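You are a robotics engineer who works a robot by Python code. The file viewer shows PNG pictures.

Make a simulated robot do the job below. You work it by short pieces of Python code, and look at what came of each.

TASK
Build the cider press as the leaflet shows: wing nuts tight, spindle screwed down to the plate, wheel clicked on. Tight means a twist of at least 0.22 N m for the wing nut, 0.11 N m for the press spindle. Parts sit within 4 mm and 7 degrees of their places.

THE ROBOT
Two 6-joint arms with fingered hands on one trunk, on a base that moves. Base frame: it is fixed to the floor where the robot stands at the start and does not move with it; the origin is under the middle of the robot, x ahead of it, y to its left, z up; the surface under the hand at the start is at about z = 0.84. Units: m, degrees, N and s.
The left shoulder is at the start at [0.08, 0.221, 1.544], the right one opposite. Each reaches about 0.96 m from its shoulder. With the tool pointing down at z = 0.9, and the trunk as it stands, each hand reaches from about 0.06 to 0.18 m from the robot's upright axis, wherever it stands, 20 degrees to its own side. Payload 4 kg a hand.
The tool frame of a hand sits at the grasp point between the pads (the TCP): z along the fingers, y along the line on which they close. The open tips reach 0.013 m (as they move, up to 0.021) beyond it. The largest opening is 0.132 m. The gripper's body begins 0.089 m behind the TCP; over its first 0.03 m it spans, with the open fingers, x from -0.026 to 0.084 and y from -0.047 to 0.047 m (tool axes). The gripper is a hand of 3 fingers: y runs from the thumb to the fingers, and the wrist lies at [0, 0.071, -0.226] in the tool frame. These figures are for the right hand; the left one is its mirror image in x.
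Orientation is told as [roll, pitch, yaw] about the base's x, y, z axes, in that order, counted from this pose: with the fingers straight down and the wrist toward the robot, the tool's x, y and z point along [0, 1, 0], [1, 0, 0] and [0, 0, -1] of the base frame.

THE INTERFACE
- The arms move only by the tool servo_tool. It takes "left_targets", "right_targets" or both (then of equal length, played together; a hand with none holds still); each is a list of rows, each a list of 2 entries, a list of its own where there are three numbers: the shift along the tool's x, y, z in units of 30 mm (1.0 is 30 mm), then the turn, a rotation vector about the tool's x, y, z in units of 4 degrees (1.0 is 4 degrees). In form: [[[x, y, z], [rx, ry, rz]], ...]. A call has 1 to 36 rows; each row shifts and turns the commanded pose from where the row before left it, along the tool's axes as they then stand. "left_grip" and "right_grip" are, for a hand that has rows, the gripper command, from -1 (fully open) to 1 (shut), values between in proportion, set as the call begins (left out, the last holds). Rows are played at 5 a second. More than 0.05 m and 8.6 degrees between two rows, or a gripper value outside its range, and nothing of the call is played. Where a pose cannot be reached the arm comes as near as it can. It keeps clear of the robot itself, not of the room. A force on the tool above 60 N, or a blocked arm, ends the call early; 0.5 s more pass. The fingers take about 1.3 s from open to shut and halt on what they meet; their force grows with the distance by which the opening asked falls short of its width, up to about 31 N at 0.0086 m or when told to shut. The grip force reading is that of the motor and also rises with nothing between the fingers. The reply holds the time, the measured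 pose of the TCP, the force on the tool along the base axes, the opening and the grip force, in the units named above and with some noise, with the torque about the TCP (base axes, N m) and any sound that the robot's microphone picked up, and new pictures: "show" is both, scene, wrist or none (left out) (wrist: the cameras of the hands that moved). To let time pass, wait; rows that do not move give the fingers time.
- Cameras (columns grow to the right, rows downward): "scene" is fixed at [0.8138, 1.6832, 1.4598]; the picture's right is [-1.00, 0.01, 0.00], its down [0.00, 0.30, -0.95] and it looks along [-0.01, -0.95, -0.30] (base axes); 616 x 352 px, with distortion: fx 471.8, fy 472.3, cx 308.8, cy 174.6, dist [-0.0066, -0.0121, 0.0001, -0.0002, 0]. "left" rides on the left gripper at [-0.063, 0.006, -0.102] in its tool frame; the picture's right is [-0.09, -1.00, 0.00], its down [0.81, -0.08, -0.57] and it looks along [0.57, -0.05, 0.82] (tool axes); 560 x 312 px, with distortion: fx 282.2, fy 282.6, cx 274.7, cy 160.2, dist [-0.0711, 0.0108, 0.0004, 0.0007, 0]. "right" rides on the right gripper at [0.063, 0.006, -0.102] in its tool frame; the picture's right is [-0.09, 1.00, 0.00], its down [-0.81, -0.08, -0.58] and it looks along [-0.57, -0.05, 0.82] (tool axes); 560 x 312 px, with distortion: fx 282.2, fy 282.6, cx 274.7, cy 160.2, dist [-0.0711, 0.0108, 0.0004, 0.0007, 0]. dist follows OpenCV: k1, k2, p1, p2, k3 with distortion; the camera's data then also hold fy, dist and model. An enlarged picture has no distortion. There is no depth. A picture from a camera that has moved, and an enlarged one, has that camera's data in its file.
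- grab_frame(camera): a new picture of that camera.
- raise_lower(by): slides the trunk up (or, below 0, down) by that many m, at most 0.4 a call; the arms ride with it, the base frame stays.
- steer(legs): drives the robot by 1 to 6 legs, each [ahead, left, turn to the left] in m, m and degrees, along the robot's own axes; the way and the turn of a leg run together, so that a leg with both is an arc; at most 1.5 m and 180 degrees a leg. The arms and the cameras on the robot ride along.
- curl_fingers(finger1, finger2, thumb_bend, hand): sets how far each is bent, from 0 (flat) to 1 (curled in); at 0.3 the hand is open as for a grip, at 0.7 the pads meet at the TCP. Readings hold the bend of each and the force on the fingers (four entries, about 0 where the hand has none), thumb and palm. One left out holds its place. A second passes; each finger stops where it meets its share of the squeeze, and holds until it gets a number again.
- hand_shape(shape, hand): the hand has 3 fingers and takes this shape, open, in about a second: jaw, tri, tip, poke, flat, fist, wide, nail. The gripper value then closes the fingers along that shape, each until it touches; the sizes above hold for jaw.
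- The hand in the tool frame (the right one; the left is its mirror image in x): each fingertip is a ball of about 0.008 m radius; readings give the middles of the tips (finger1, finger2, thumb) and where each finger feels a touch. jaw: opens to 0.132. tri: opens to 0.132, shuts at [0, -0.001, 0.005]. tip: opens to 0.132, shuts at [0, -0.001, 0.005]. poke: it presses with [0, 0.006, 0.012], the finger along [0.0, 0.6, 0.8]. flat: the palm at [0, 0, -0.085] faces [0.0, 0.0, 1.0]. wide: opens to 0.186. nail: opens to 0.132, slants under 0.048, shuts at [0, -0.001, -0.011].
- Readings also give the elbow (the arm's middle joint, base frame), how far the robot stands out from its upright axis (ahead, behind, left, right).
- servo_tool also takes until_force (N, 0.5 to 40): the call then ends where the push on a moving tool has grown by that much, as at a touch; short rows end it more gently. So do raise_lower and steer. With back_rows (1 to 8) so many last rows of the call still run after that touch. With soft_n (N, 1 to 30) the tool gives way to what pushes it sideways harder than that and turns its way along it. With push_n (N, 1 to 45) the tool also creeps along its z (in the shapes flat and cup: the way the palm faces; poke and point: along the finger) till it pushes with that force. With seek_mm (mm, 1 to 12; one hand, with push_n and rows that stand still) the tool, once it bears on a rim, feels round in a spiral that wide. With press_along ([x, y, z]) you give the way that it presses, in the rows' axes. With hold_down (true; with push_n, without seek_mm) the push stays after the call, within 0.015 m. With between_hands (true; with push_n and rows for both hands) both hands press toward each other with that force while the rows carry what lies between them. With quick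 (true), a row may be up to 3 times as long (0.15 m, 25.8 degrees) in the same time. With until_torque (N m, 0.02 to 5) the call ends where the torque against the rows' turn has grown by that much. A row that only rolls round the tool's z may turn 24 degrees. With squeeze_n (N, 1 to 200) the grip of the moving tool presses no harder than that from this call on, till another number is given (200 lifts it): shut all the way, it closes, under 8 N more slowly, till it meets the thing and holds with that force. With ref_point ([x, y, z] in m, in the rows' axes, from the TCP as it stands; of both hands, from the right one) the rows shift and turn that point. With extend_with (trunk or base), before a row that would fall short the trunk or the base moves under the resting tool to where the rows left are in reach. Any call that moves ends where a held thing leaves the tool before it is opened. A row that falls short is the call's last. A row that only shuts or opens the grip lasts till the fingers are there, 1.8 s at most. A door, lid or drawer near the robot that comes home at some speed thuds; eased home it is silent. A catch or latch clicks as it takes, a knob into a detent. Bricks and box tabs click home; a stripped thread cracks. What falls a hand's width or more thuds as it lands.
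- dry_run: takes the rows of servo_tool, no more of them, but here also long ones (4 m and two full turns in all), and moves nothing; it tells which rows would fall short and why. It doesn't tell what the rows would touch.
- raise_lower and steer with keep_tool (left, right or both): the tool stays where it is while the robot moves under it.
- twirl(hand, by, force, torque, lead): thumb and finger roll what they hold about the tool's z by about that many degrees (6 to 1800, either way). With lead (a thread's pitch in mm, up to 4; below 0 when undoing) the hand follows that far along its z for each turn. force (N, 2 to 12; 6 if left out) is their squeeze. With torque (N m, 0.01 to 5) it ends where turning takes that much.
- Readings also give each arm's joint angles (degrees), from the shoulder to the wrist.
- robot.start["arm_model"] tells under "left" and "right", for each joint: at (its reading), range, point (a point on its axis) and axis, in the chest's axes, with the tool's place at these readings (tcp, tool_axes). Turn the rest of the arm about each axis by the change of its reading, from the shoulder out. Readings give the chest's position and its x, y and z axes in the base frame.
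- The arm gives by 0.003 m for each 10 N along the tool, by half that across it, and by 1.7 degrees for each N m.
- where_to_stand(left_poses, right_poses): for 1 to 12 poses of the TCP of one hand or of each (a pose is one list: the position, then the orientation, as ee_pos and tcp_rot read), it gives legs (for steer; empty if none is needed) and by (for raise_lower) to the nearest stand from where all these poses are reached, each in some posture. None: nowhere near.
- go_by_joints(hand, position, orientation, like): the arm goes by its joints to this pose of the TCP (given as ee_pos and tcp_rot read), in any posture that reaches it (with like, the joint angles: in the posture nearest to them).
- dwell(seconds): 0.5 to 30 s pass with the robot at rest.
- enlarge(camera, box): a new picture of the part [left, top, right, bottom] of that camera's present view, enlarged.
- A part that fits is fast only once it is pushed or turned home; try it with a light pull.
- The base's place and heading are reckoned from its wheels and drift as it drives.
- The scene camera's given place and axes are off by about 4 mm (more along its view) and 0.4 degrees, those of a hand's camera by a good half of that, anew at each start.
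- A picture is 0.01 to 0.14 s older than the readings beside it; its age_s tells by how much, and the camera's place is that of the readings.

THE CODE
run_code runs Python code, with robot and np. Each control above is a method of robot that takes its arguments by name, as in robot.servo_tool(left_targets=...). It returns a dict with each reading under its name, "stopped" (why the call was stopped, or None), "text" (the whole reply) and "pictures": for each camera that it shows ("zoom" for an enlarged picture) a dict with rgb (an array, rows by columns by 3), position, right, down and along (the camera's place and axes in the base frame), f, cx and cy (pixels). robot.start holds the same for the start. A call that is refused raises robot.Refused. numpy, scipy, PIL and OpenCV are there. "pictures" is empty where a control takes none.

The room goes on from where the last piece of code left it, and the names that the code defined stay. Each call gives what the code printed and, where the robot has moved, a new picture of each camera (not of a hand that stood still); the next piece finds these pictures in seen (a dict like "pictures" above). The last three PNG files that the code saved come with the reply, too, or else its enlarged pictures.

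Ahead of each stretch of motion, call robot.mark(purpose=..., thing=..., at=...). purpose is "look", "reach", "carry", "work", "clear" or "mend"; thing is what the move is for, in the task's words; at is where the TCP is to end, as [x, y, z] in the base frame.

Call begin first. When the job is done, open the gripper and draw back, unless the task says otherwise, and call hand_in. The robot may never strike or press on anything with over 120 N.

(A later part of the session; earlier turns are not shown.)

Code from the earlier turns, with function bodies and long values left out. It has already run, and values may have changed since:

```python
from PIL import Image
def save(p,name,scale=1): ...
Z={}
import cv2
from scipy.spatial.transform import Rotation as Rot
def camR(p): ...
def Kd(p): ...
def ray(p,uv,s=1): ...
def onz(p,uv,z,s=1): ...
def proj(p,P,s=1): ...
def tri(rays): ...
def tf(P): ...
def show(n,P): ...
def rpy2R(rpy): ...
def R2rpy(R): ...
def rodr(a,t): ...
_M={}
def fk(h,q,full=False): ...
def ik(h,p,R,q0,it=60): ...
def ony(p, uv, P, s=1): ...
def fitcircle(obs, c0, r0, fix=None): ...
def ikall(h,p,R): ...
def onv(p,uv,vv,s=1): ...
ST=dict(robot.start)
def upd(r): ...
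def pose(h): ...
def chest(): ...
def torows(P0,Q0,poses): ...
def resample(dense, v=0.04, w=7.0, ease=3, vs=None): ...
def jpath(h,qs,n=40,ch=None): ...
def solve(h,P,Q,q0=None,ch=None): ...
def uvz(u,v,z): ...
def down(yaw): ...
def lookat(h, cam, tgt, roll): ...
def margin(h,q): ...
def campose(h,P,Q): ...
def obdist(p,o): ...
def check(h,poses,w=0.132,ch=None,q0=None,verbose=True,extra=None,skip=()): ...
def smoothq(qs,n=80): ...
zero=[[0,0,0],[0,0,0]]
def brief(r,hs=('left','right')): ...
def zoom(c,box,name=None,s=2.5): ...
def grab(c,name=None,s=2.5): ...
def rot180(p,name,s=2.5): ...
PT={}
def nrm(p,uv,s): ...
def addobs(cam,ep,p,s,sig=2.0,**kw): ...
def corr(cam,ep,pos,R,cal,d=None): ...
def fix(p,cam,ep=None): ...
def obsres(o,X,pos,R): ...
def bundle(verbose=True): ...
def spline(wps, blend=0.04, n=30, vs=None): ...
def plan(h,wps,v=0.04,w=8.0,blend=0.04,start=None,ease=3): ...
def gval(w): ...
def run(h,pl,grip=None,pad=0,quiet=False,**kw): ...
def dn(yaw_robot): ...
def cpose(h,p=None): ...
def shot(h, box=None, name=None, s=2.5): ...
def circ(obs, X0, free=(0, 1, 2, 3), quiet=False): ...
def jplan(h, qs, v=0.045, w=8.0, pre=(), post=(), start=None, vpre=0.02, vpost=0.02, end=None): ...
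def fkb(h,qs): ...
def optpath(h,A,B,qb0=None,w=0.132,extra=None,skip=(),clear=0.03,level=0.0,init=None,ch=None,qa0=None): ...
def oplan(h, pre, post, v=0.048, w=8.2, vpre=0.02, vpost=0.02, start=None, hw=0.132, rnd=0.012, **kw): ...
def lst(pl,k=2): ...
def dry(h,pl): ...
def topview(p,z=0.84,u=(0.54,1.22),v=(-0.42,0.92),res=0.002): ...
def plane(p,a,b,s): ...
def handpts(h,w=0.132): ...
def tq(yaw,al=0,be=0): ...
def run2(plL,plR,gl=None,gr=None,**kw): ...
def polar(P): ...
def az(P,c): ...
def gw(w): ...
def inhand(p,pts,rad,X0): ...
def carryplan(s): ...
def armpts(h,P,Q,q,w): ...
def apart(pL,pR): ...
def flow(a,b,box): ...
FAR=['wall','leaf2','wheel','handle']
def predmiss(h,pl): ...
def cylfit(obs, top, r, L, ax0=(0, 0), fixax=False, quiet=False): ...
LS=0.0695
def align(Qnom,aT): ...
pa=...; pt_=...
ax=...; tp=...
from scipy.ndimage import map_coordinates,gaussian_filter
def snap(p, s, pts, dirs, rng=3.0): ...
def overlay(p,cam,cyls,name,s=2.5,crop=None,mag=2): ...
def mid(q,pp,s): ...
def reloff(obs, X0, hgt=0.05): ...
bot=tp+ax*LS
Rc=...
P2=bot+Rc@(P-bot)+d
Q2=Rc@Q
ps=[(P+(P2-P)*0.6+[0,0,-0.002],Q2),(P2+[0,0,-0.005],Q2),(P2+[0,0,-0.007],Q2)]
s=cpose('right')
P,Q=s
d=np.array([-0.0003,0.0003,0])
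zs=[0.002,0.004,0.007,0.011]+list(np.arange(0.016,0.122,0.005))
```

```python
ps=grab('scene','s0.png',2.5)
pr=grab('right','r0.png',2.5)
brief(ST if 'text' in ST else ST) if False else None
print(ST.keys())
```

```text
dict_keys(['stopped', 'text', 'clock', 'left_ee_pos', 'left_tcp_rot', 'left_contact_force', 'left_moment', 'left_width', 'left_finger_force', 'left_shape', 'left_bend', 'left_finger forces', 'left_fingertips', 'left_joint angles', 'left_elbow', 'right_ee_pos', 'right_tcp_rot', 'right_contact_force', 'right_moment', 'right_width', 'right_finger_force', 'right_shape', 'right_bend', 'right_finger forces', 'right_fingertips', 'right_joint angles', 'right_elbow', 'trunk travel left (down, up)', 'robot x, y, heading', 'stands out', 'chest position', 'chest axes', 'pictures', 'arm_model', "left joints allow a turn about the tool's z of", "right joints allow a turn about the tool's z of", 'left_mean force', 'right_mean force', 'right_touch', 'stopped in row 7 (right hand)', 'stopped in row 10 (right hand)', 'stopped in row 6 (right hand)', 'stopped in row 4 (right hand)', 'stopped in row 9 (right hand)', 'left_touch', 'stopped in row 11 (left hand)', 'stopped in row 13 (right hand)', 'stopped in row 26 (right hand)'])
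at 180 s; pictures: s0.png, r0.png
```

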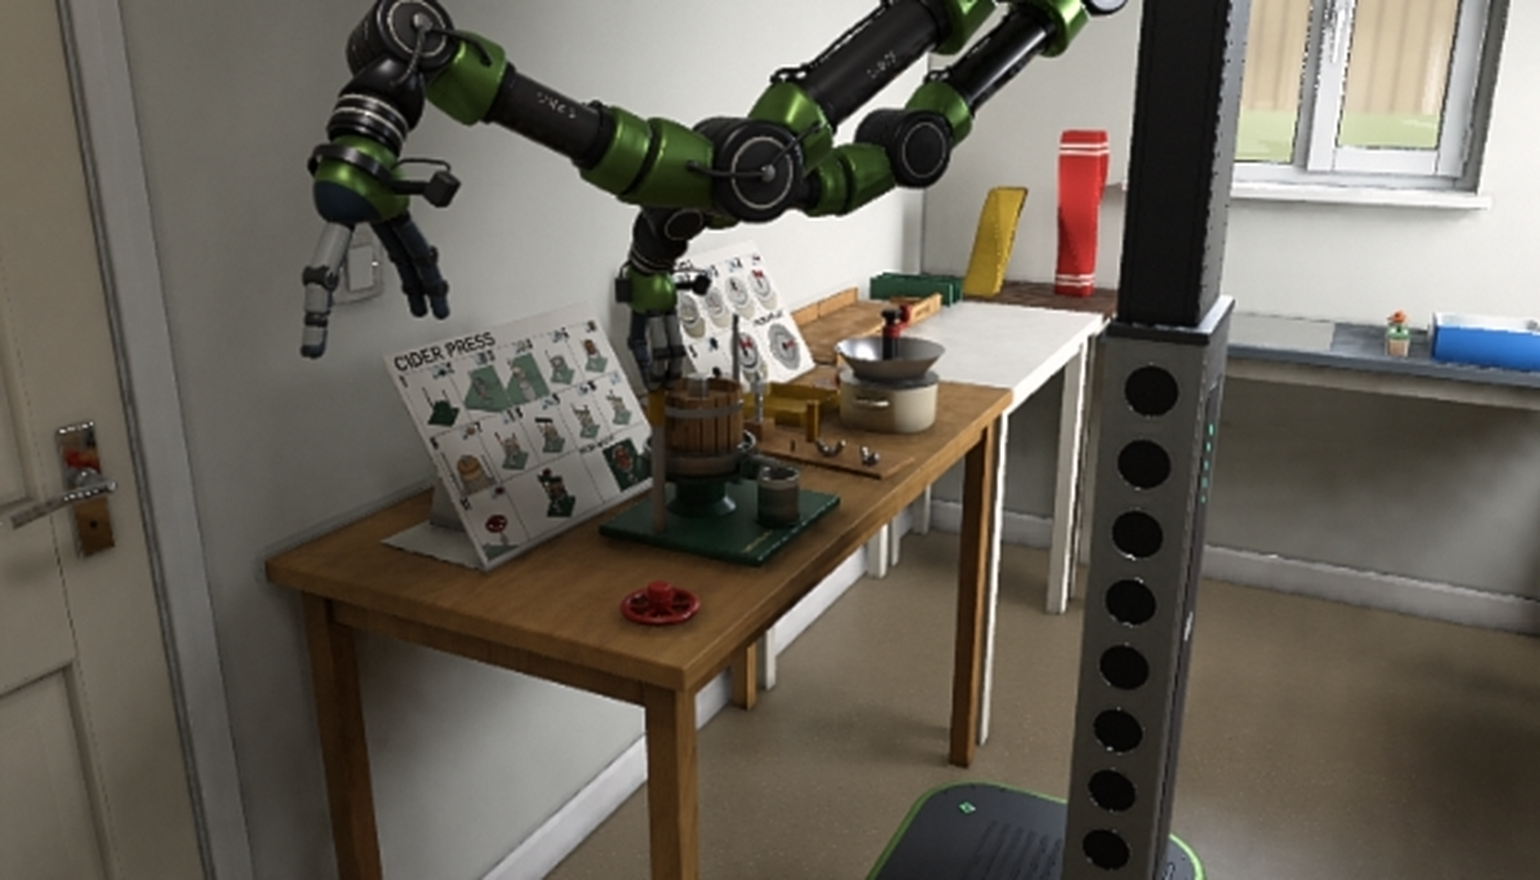

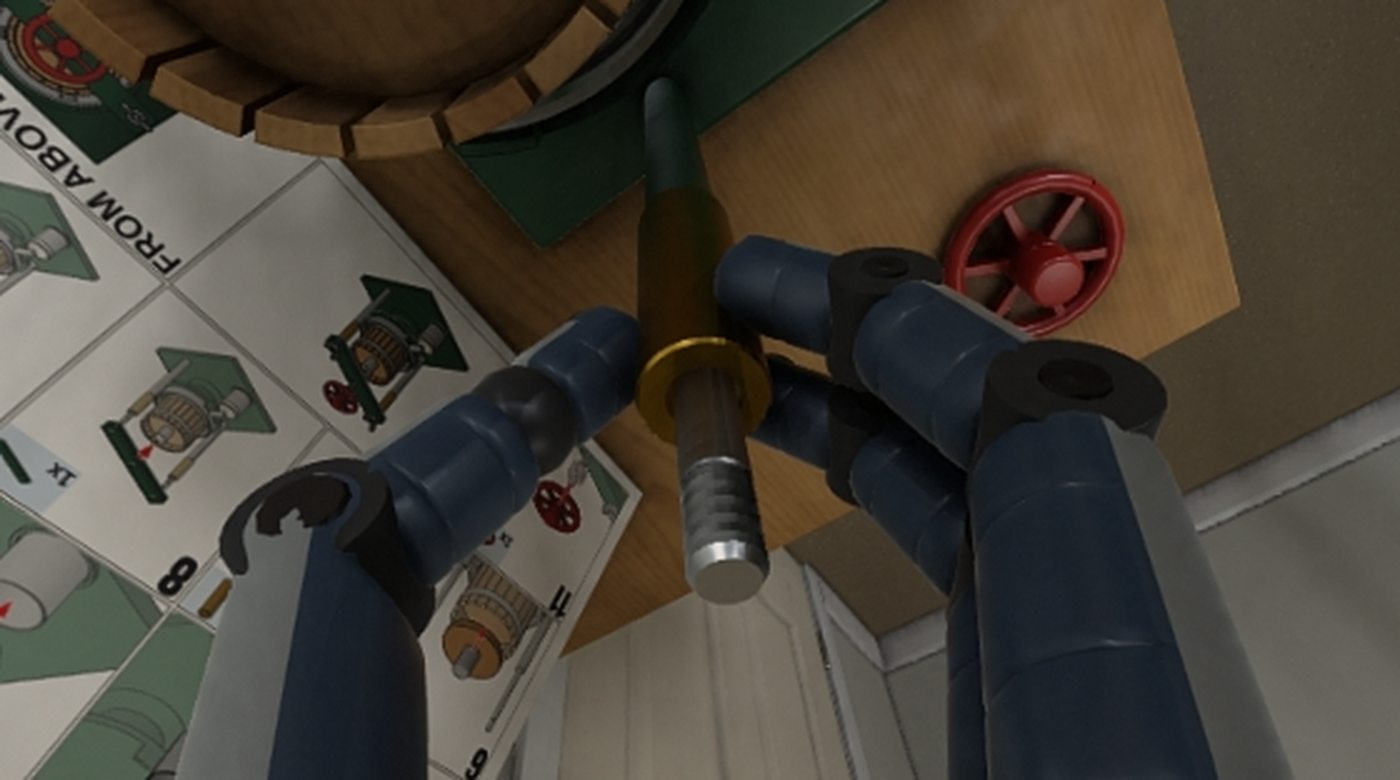

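```python
print({k:ST[k] for k in ST if k.startswith('right') })
print(cpose('right'))
```

```text
{'right_ee_pos': [0.9509, 0.1973, 1.0693], 'right_tcp_rot': [-0.1, -3.1, 123.1], 'right_contact_force': [-0.6, -0.4, 0.7], 'right_moment': [-0.01, -0.01, 0.01], 'right_width': 0.0111, 'right_finger_force': 9.0, 'right_shape': 'wide', 'right_bend': [0.67, 0.67, 0.67], 'right_finger forces': [5.9, 5.5, 0.1, 0.0, 10.0, 0.1], 'right_fingertips': [[0.0118, 0.0142, 0.0063], [-0.0123, 0.0142, 0.0049], [0.0002, -0.014, 0.0036]], 'right_joint angles': [-57.8, 47.0, 0.0, 40.8, -36.9, -86.5, -90.5], 'right_elbow': [0.6237, 0.0699, 1.3539], "right joints allow a turn about the tool's z of": [10.0, -70.0], 'right_mean force': [0.2, -0.55, -0.05], 'right_touch': [[0.0082, 0.0088, 0.0051], [-0.0081, 0.0092, 0.0048], [-0.0002, -0.0087, 0.005]]}
(array([0.9503, 0.1977, 1.07  ]), array([[-0.8373, -0.5459, -0.0293],
       [-0.5467,  0.8361,  0.0465],
       [-0.0009,  0.055 , -0.9985]]))
at 180 s; pictures: none, as the robot has not moved
```

```python
P0,Q0=cpose('right')
QA=dn(138)
sA=PT['slA'][:3].copy()
gA=sA+[0,0,-0.008]-QA@np.array([0,0.002,0])
pre=[(P0+[0,0,0.068],Q0)]
post=[(gA+[0,0,0.07],QA),(gA+[0,0,0.022],QA)]
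pl=oplan('right',pre,post,hw=0.05,skip=FAR+['slA'],vpre=0.025,vpost=0.02,start=(P0,Q0))
check('right',pl[1],w=0.05,skip=['postL']); lst(pl,2); dry('right',pl)
print(_M['right'][5])
```

```text
right 20 rows; ik err 0.0001 margin 13 jump 10 q [ -14.   -5.    0.   93.  -35.  -68. -117.] [('slA', (0.014, 19)), ('postR', (0.03, 9)), ('basket', (0.039, 0)), ('spindle', (0.04, 14)), ('nut1', (0.051, 19))]
    [0.757 0.608 1.078] [ -0.  -3. 150.]
    [0.757 0.608 1.119] [ -0.  -3. 150.]
    [0.766 0.573 1.161] [ -0.  -5. 149.]
    [0.803 0.487 1.154] [  0.  -5. 147.]
    [0.832 0.401 1.132] [  1.  -5. 145.]
    [0.827 0.315 1.095] [  0.  -4. 143.]
    [0.795 0.24  1.048] [  0.  -2. 141.]
    [0.765 0.165 1.003] [  0.  -1. 139.]
    [0.751 0.131 0.973] [  0.   0. 138.]
    [0.751 0.131 0.94 ] [  0.   0. 138.]
    [0.751 0.131 0.934] [  0.   0. 138.]
dry: ['every row is in reach']
[[-107.  107.]
 [ -66.  124.]
 [   0.    0.]
 [   2.  147.]
 [-164.  164.]
 [-115.  115.]
 [-172.  172.]]
at 180 s; pictures: scene
```

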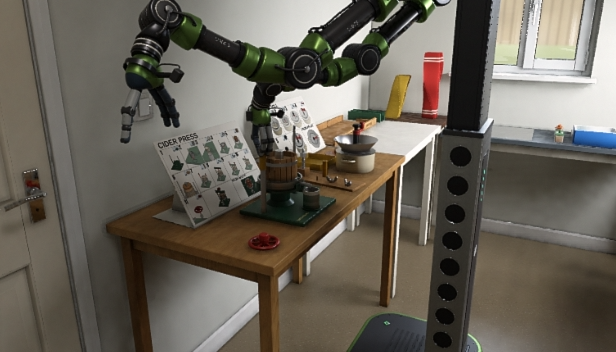

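```python
robot.mark(purpose='clear',thing='first brass sleeve on the left post',at=[float(x) for x in P0+[0,0,0.068]])
s,ps=pl
k=4
r=run('right',(s,[s,s]+ps[:0]),grip=gw(0.05),quiet=True)
print(r['right_width'],r['right_contact_force'],r['stopped'])
robot.mark(purpose='reach',thing='second brass sleeve',at=[float(x) for x in gA])
r=run('right',pl)
p1=shot('right',None,'a.png')
p1z=shot('right',[230,60,350,180],'b.png')
```

```text
0.0501 [-0.2, 0.5, 0.9] None
t 186.1 stopped None
  right uv [0.7491 0.1311 0.9333] xyz [0.727, -0.2233, 0.9333] rot [0.0, -0.2, 111.1] F [-0.4, -0.2, -0.2] M [-0.06, 0.01, 0.01] w 0.0498 gf 0.1 q [-14.3, -5.3, 0.0, 94.1, -34.8, -68.1, -116.4]
   ["right joints allow a turn about the tool's z of: [80.0, -40.0]"]
   cam-pose [ 0.7268 -0.223   0.9328] miss mm [-1.7  1.1 -1.1] deg [0.21 0.09 0.14]
at 186 s; pictures: scene, right, a.png, b.png
```

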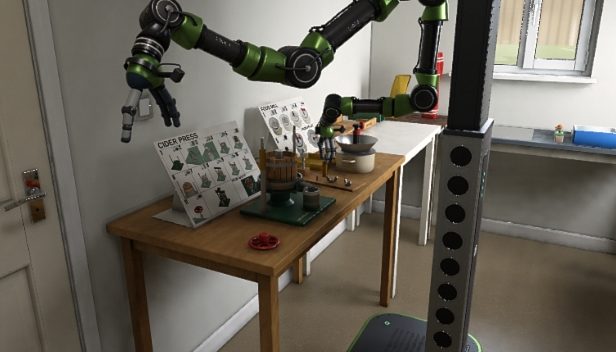

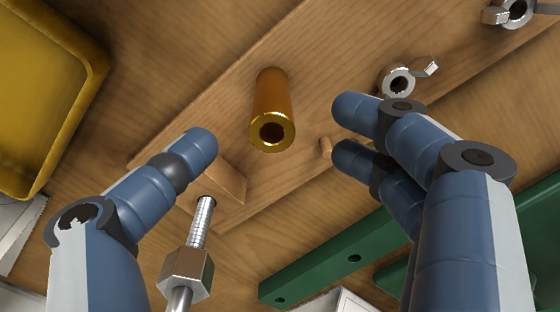

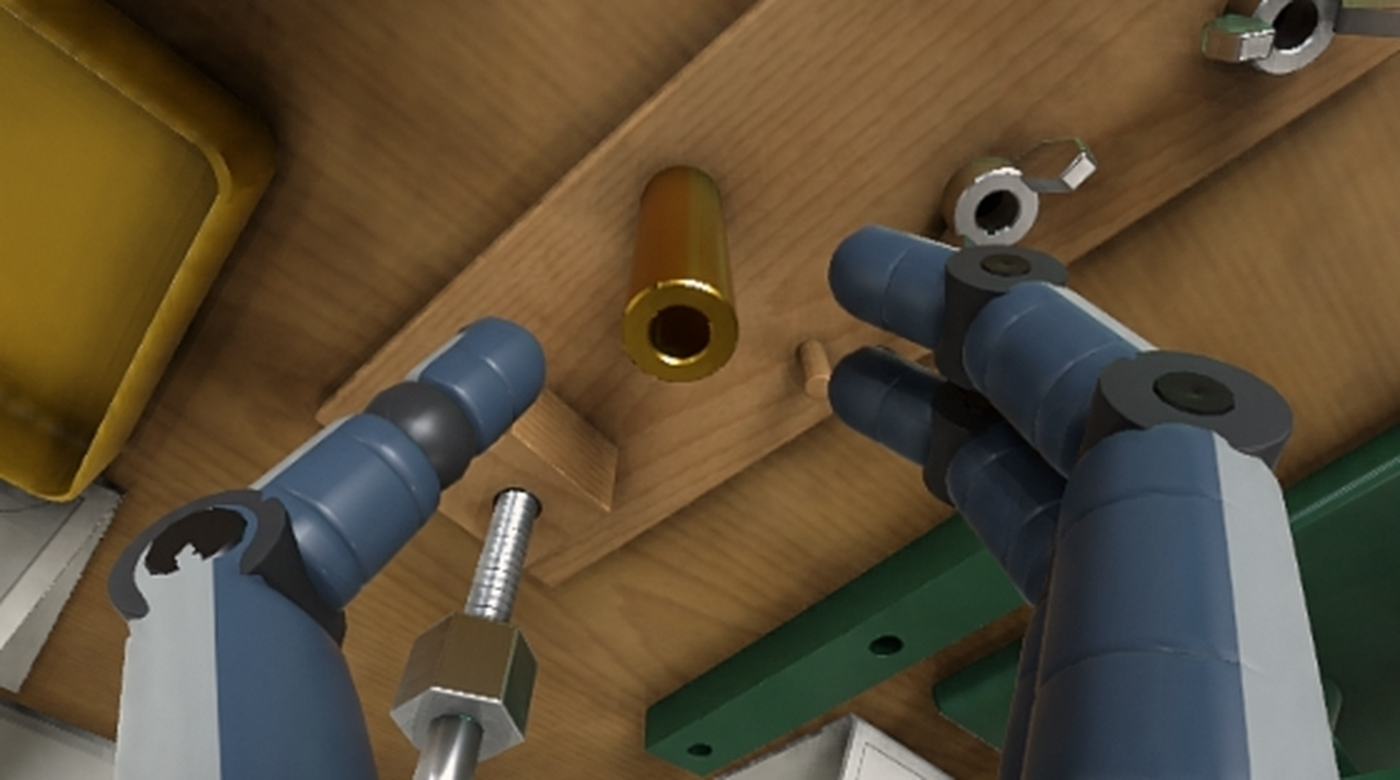

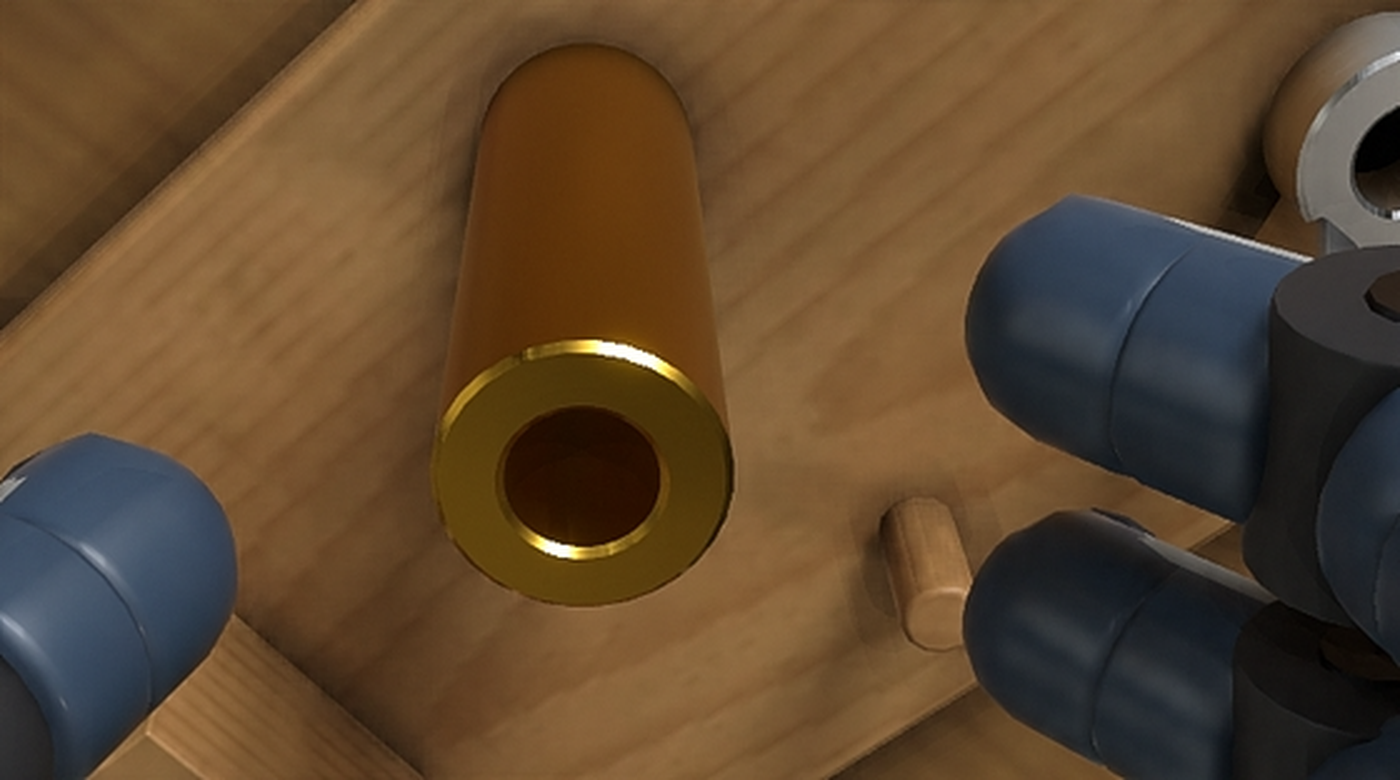

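```python
XA=circ([('right',p1z,2.5,[(431,470),(583,605),(733,470),(590,339),(470,562),(700,560),(470,385),(700,390)])],np.r_[sA,0.0111],free=(0,1,3))
XA2=circ([('right',p1z,2.5,[(431,470),(583,605),(733,470),(590,339),(470,562),(700,560),(470,385),(700,390)])],np.r_[sA,0.0111],free=(0,1,2))
pn1=shot('right',[360,40,460,110],'n1.png')
pn2=shot('right',[470,0,560,50],'n2.png')
pbm=shot('right',[230,200,420,312],'bm.png')
pAfull=p1
```

```text
fit [ 0.7278 -0.2232  0.9199  0.0109] uv [0.7498 0.1315] rms px 1.1
fit [ 0.7288 -0.2229  0.9181  0.0111] uv [0.7506 0.1322] rms px 1.1
at 186 s; pictures: n1.png, n2.png, bm.png
```

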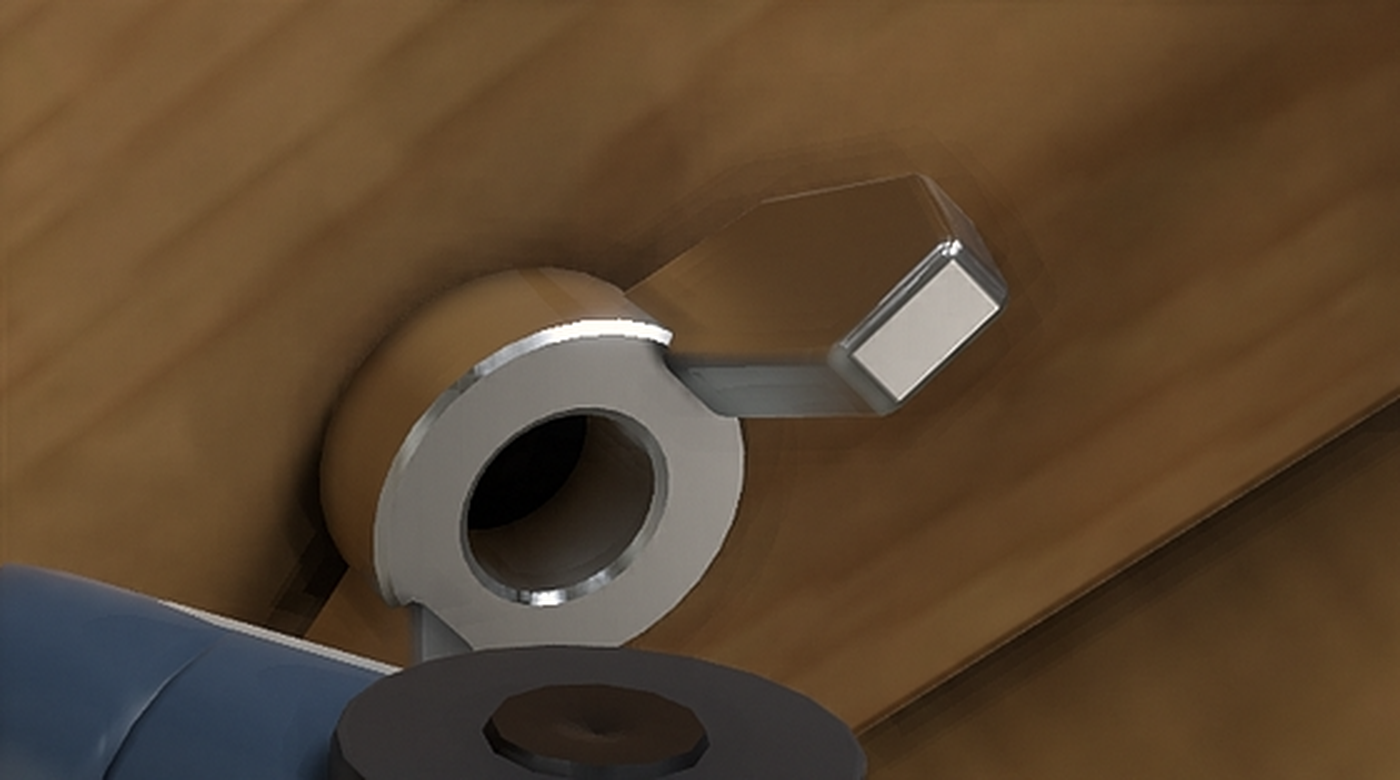

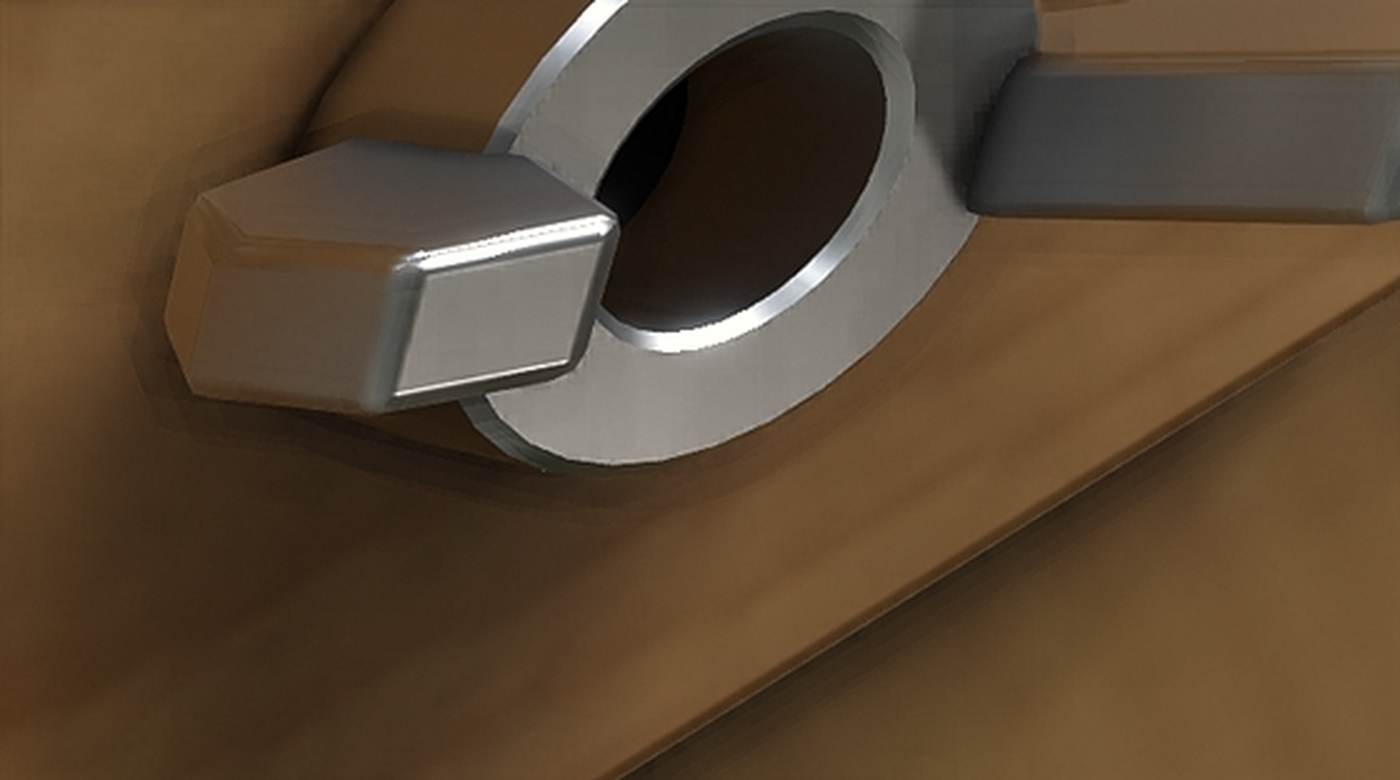

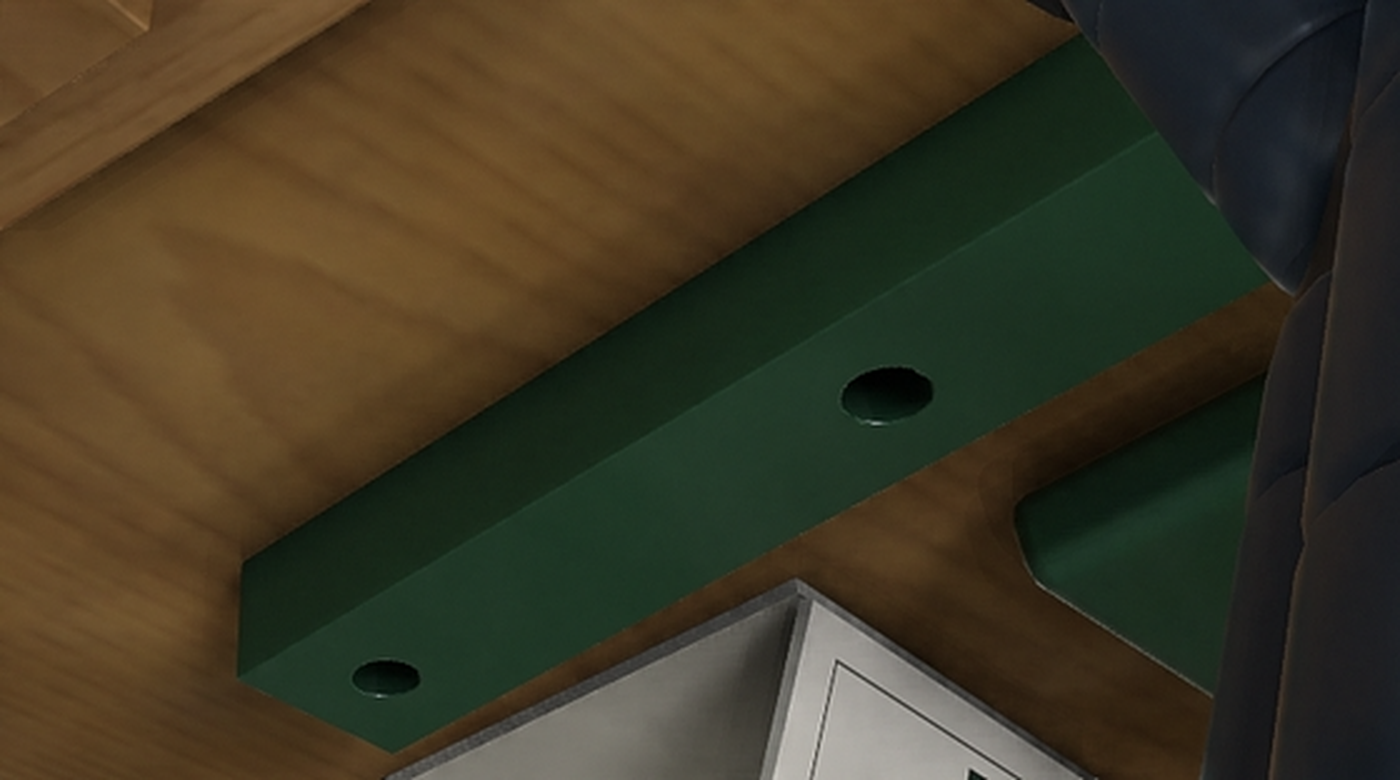

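```python
Pc,Qc=cpose('right')
sAm=np.array([0.7281,-0.2231,0.9195])
gA=sAm+[0,0,-0.008]-Qc@np.array([0,0.002,0])
print((gA-Pc)*1000)
robot.mark(purpose='reach',thing='second brass sleeve',at=[float(x) for x in gA])
pl=plan('right',[(gA,Qc)],v=0.01,start=(Pc,Qc))
r=run('right',pl)
r=upd(robot.servo_tool(right_targets=[zero]*5,right_grip=1,squeeze_n=9)); brief(r,('right',))
print(r['right_fingertips'],r['right_finger forces'],r.get('right_touch'))
p2z=shot('right',[230,70,350,190],'b.png')
```

```text
[  2.0665  -1.9648 -21.2846]
t 187.4 stopped None
  right uv [0.7524 0.1305 0.912 ] xyz [0.7296, -0.2253, 0.912] rot [0.0, -0.1, 111.1] F [0.2, 0.1, 1.3] M [-0.01, 0.02, -0.01] w 0.0498 gf 0.0 q [-14.1, -4.4, 0.0, 89.9, -35.6, -65.2, -114.5]
   ["right joints allow a turn about the tool's z of: [90.0, -40.0]"]
   cam-pose [ 0.7292 -0.2248  0.9117] miss mm [0.3 0.2 0.2] deg [-0.05 -0.04 -0.04]
t 190.0 stopped None
  right uv [0.7522 0.1305 0.912 ] xyz [0.7295, -0.2252, 0.912] rot [0.0, -0.2, 111.1] F [-1.4, -0.6, -0.3] M [-0.01, 0.05, 0.0] w 0.0119 gf 7.4 q [-14.1, -4.5, 0.0, 89.9, -35.6, -65.1, -114.5]
   ["right joints allow a turn about the tool's z of: [90.0, -40.0]"]
[[0.0122, 0.0115, 0.0058], [-0.0128, 0.0128, 0.0053], [-0.0002, -0.0165, 0.0036]] [4.2, 2.9, 0.0, 0.0, 6.6, 0.0] [[0.0079, 0.0073, 0.0056], [-0.0073, 0.0085, 0.0056], [0.0003, -0.0096, 0.0038]]
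at 190 s; pictures: scene, right, b.png
```

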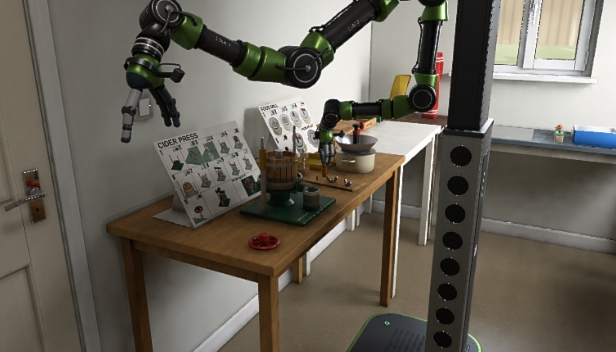

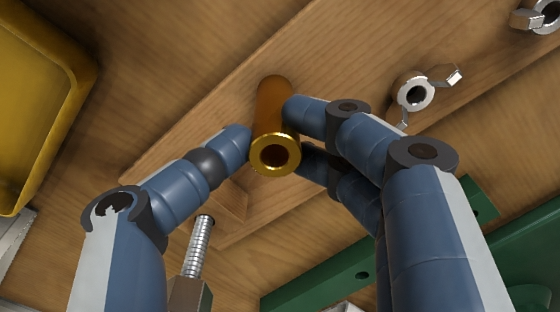

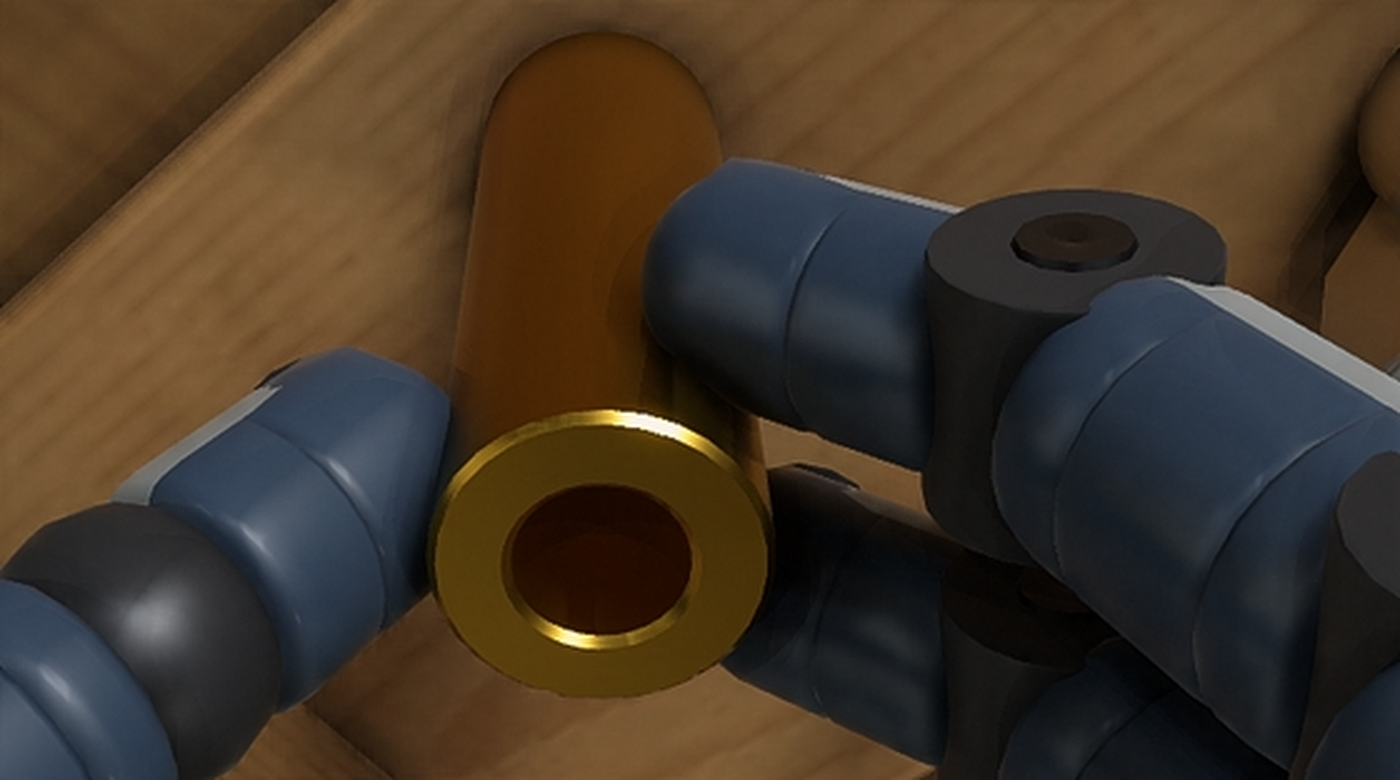

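```python
Pc,Qc=cpose('right')
top,ax=cylfit([('right',p2z,2.5,{'top':[(432,560),(603,698),(773,560),(610,409),(480,655),(722,655),(480,455),(725,460)],'side':[(478,150),(465,280),(455,350),(722,140)],'bot':[(603,32),(520,65),(690,68)]})],sAm,0.0111,0.0705)
print('top in tool',Qc.T@(top-Pc),'axis in tool',Qc.T@ax)
pn1b=shot('right',[375,55,475,135],'n1.png')
topT=Qc.T@(top-Pc); aT=Qc.T@ax; botT=topT+aT*0.0705
Qp=align(dn(150),np.array([0,0,1.]))
tR=PT['topR'][:3]
hov=tR+[0,0,0.009]-Qp@np.array([0,0.002,0.0625])
ex=np.array([[0,0.002,z,0.012] for z in (0.02,0.04,0.055)])
pl=oplan('right',[(Pc+[0,0,0.04],Qc)],[(hov+[0,0,0.012],Qp),(hov,Qp)],hw=0.02,extra=ex,skip=FAR+['slA'],vpre=0.015,vpost=0.012,start=(Pc,Qc),clear=0.025,level=1.0)
check('right',pl[1],w=0.02,extra=ex,skip=['slA','board']); lst(pl,2); dry('right',pl)
```

```text
cyl top [ 0.7307 -0.2233  0.9162] bottom [ 0.7304 -0.2232  0.8457] tilt deg (x,y) [-0.3  0.1] rms 2.3
top in tool [-0.002   0.0007 -0.0045] axis in tool [ 0.0044 -0.0004  1.    ]
right 16 rows; ik err 0.0002 margin 5 jump 6 q [ -45.   22.    0.  104.  -41. -108. -124.] [('postR', (0.004, 15)), ('table', (0.01, 0)), ('mill', (0.041, 0)), ('nut1', (0.047, 1)), ('spindle', (0.05, 0))]
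    [0.752 0.131 0.917] [ -0.  -0. 138.]
    [0.752 0.131 0.941] [ -0.  -0. 138.]
    [0.752 0.15  0.973] [  0.  -0. 139.]
    [0.753 0.205 1.039] [  0.  -0. 142.]
    [0.754 0.267 1.11 ] [ -0.  -0. 145.]
    [0.755 0.329 1.182] [  0.   0. 148.]
    [0.755 0.381 1.207] [  0.   0. 150.]
    [0.755 0.394 1.195] [  0.   0. 150.]
    [0.755 0.394 1.191] [  0.   0. 150.]
dry: ['every row is in reach']
at 190 s; pictures: scene, n1.png
```

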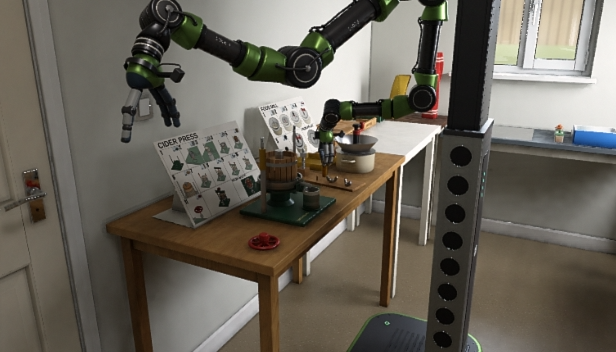

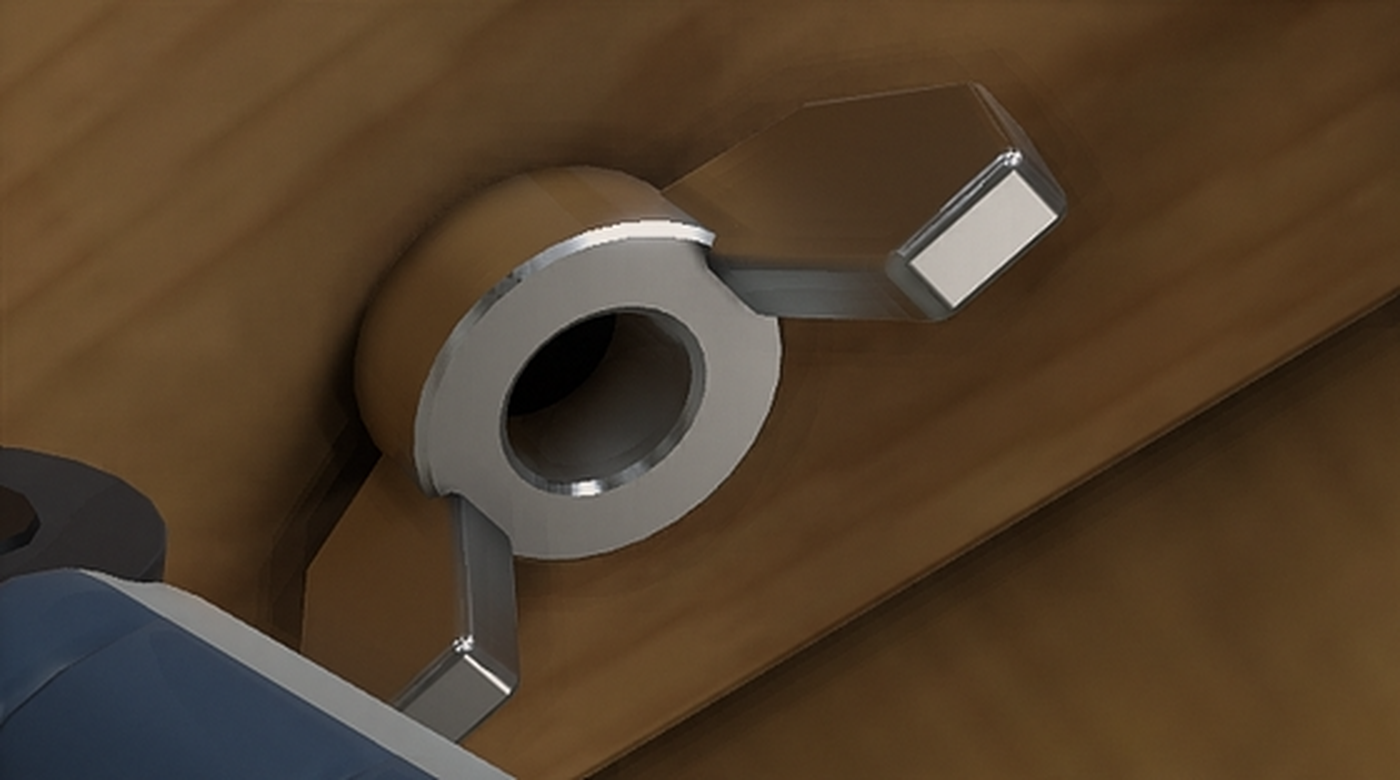

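```python
robot.mark(purpose='carry',thing='second brass sleeve',at=[float(x) for x in tR+[0,0,-0.048]])
r=run('right',pl)
print(r['right_fingertips'],r['right_finger forces'],r.get('right_touch'))
p3=shot('right',[225,50,345,190],'a.png')
s3=zoom('scene',[274,105,314,135],'b.png')
```

```text
t 193.9 stopped None
  right uv [0.7565 0.3929 1.1926] xyz [0.8524, 0.0066, 1.1926] rot [0.1, 0.1, 122.5] F [0.4, 0.8, -1.3] M [0.01, -0.03, 0.03] w 0.0124 gf 8.9 q [-45.5, 21.5, 0.0, 104.9, -41.4, -109.0, -124.2]
   ["right joints allow a turn about the tool's z of: [10.0, -50.0]"]
   cam-pose [0.8521 0.0071 1.1918] miss mm [ 0.3 -1.   0.8] deg [-0.2   0.05 -0.5 ]
[[0.0117, 0.0107, 0.0052], [-0.0118, 0.0114, 0.0059], [-0.0002, -0.0165, 0.0036]] [5.1, 3.9, 0.1, 0.1, 8.5, 0.0] [[0.0078, 0.0063, 0.0048], [-0.008, 0.0082, 0.0049], [0.0001, -0.01, 0.0038]]
at 194 s; pictures: scene, right, a.png, b.png
```

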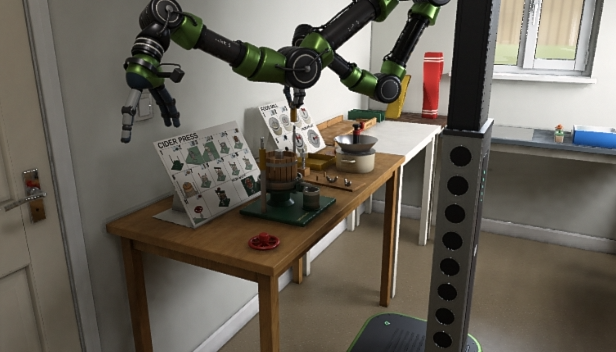

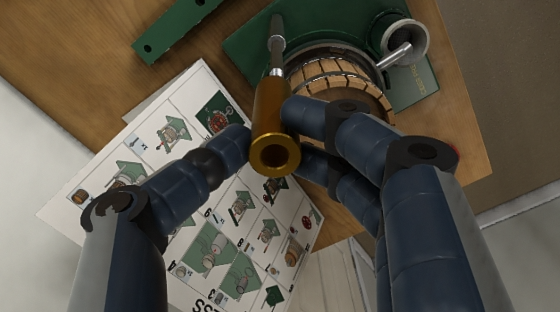

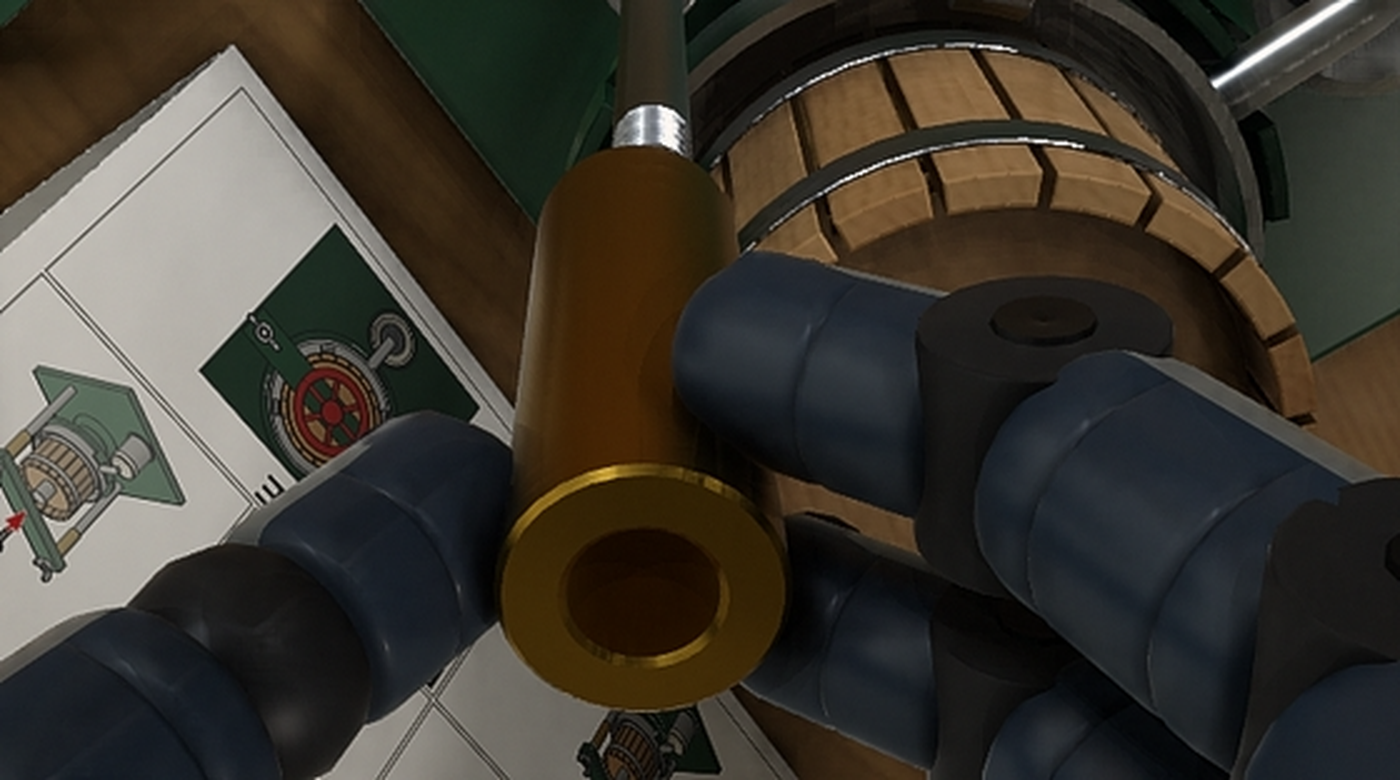

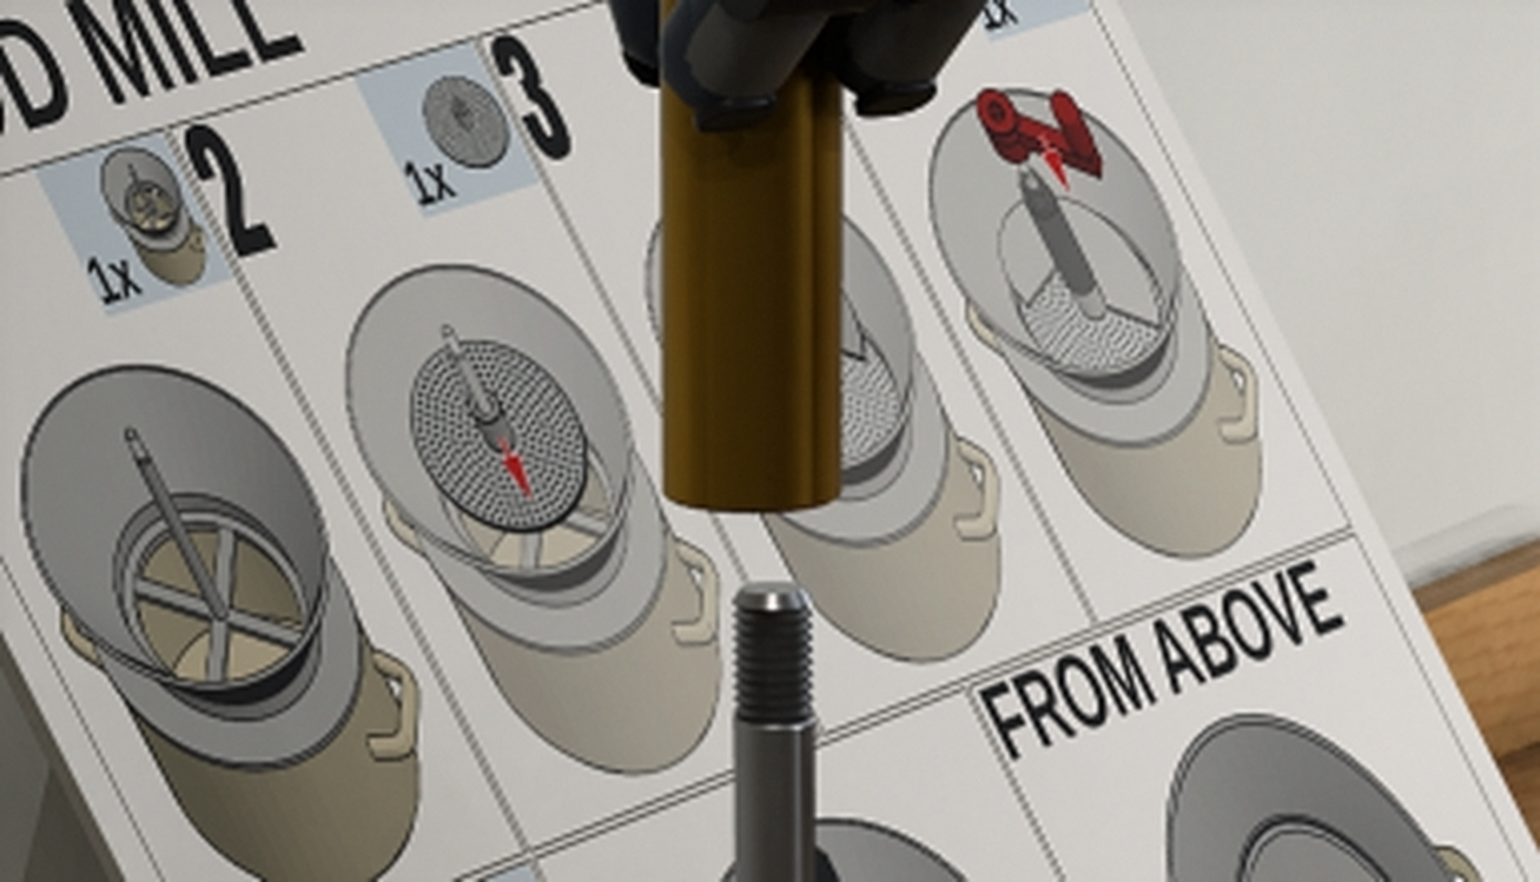

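```python
sp=snap(s3,2.5,[(733,640),(812,640),(735,780),(816,780),(663,470),(841,470),(663,160),(843,160)],[(1,0)]*8)
print(np.round(sp,1))
hp=snap(p3,2.5,[(614,135),(690,135),(620,40),(686,40),(538,235),(734,225),(499,590),(790,580)],[(1,0)]*8)
print(np.round(hp,1))
d,Rr=reloff([('scene',s3,2.5,[sp[0:2],sp[2:4]],[sp[4:6],sp[6:8]]),('right',p3,2.5,[hp[0:2],hp[2:4]],[hp[4:6],hp[6:8]])],tR+[0,0,0.009])
```

```text
[[735.5 640. ]
 [811.  640. ]
 [734.2 780. ]
 [814.8 780. ]
 [662.2 470. ]
 [840.2 470. ]
 [659.7 160. ]
 [842.7 160. ]]
[[612.8 135. ]
 [691.  135. ]
 [627.5  40. ]
 [684.8  40. ]
 [536.5 235. ]
 [734.5 225. ]
 [500.8 590. ]
 [784.5 580. ]]
move by mm [-2.6   1.07] top must lean by deg [ 0.5 -0.8] per camera [ 2.58 -2.16] [[-1.0, -0.02], [0.47, -0.88]]
at 194 s; pictures: none, as the robot has not moved
```

```python
Pc,Qc=cpose('right')
bot=Pc+Qc@np.array([0,0.001,0.0625])
Qn=Rr@Qc; Pn=bot+d-Qn@np.array([0,0.001,0.0625])
ps=[(Pn+[0,0,-0.002],Qn),(Pn+[0,0,-0.004],Qn)]+[(Pn+[0,0,-z],Qn) for z in np.arange(0.009,0.1301,0.005)]
print(len(ps)); dry('right',((Pc,Qc),ps))
robot.mark(purpose='carry',thing='second brass sleeve',at=[float(x) for x in Pn+[0,0,-0.121]])
r=run('right',((Pc,Qc),ps),until_force=7)
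print(r['right_fingertips'],r['right_finger forces'],r.get('right_touch'))
s4=zoom('scene',[250,115,320,175],'b.png')
```

```text
27
dry: ['every row is in reach']
t 200.0 stopped stopped in row 27 (right hand): the force on the tool changed by as much as was asked; the commanded pose now lies on the row's line, as far along as the tool got
  right uv [0.7562 0.3926 1.0732] xyz [0.852, 0.0065, 1.0732] rot [-0.1, -0.6, 122.4] F [-2.0, -0.8, 1.3] M [0.01, 0.03, 0.0] w 0.0131 gf 9.4 q [-45.0, 14.9, 0.0, 93.3, -37.9, -94.9, -112.4]
   ["right joints allow a turn about the tool's z of: [30.0, -60.0]", "stopped in row 27 (right hand): the force on the tool changed by as much as was asked; the commanded pose now lies on the row's line, as far along as the tool got"]
   cam-pose [0.8515 0.0068 1.0719] miss mm [ 1.5 -0.5  9.2] deg [ 0.03 -0.29 -0.03]
[[0.0117, 0.0107, 0.0052], [-0.0118, 0.0114, 0.0059], [-0.0002, -0.0165, 0.0036]] [6.1, 4.4, 0.0, 0.0, 8.7, 0.0] [[0.0084, 0.0069, 0.0054], [-0.0074, 0.0067, 0.0043], [-0.0002, -0.0096, 0.0042]]
at 200 s; pictures: scene, right, b.png
```

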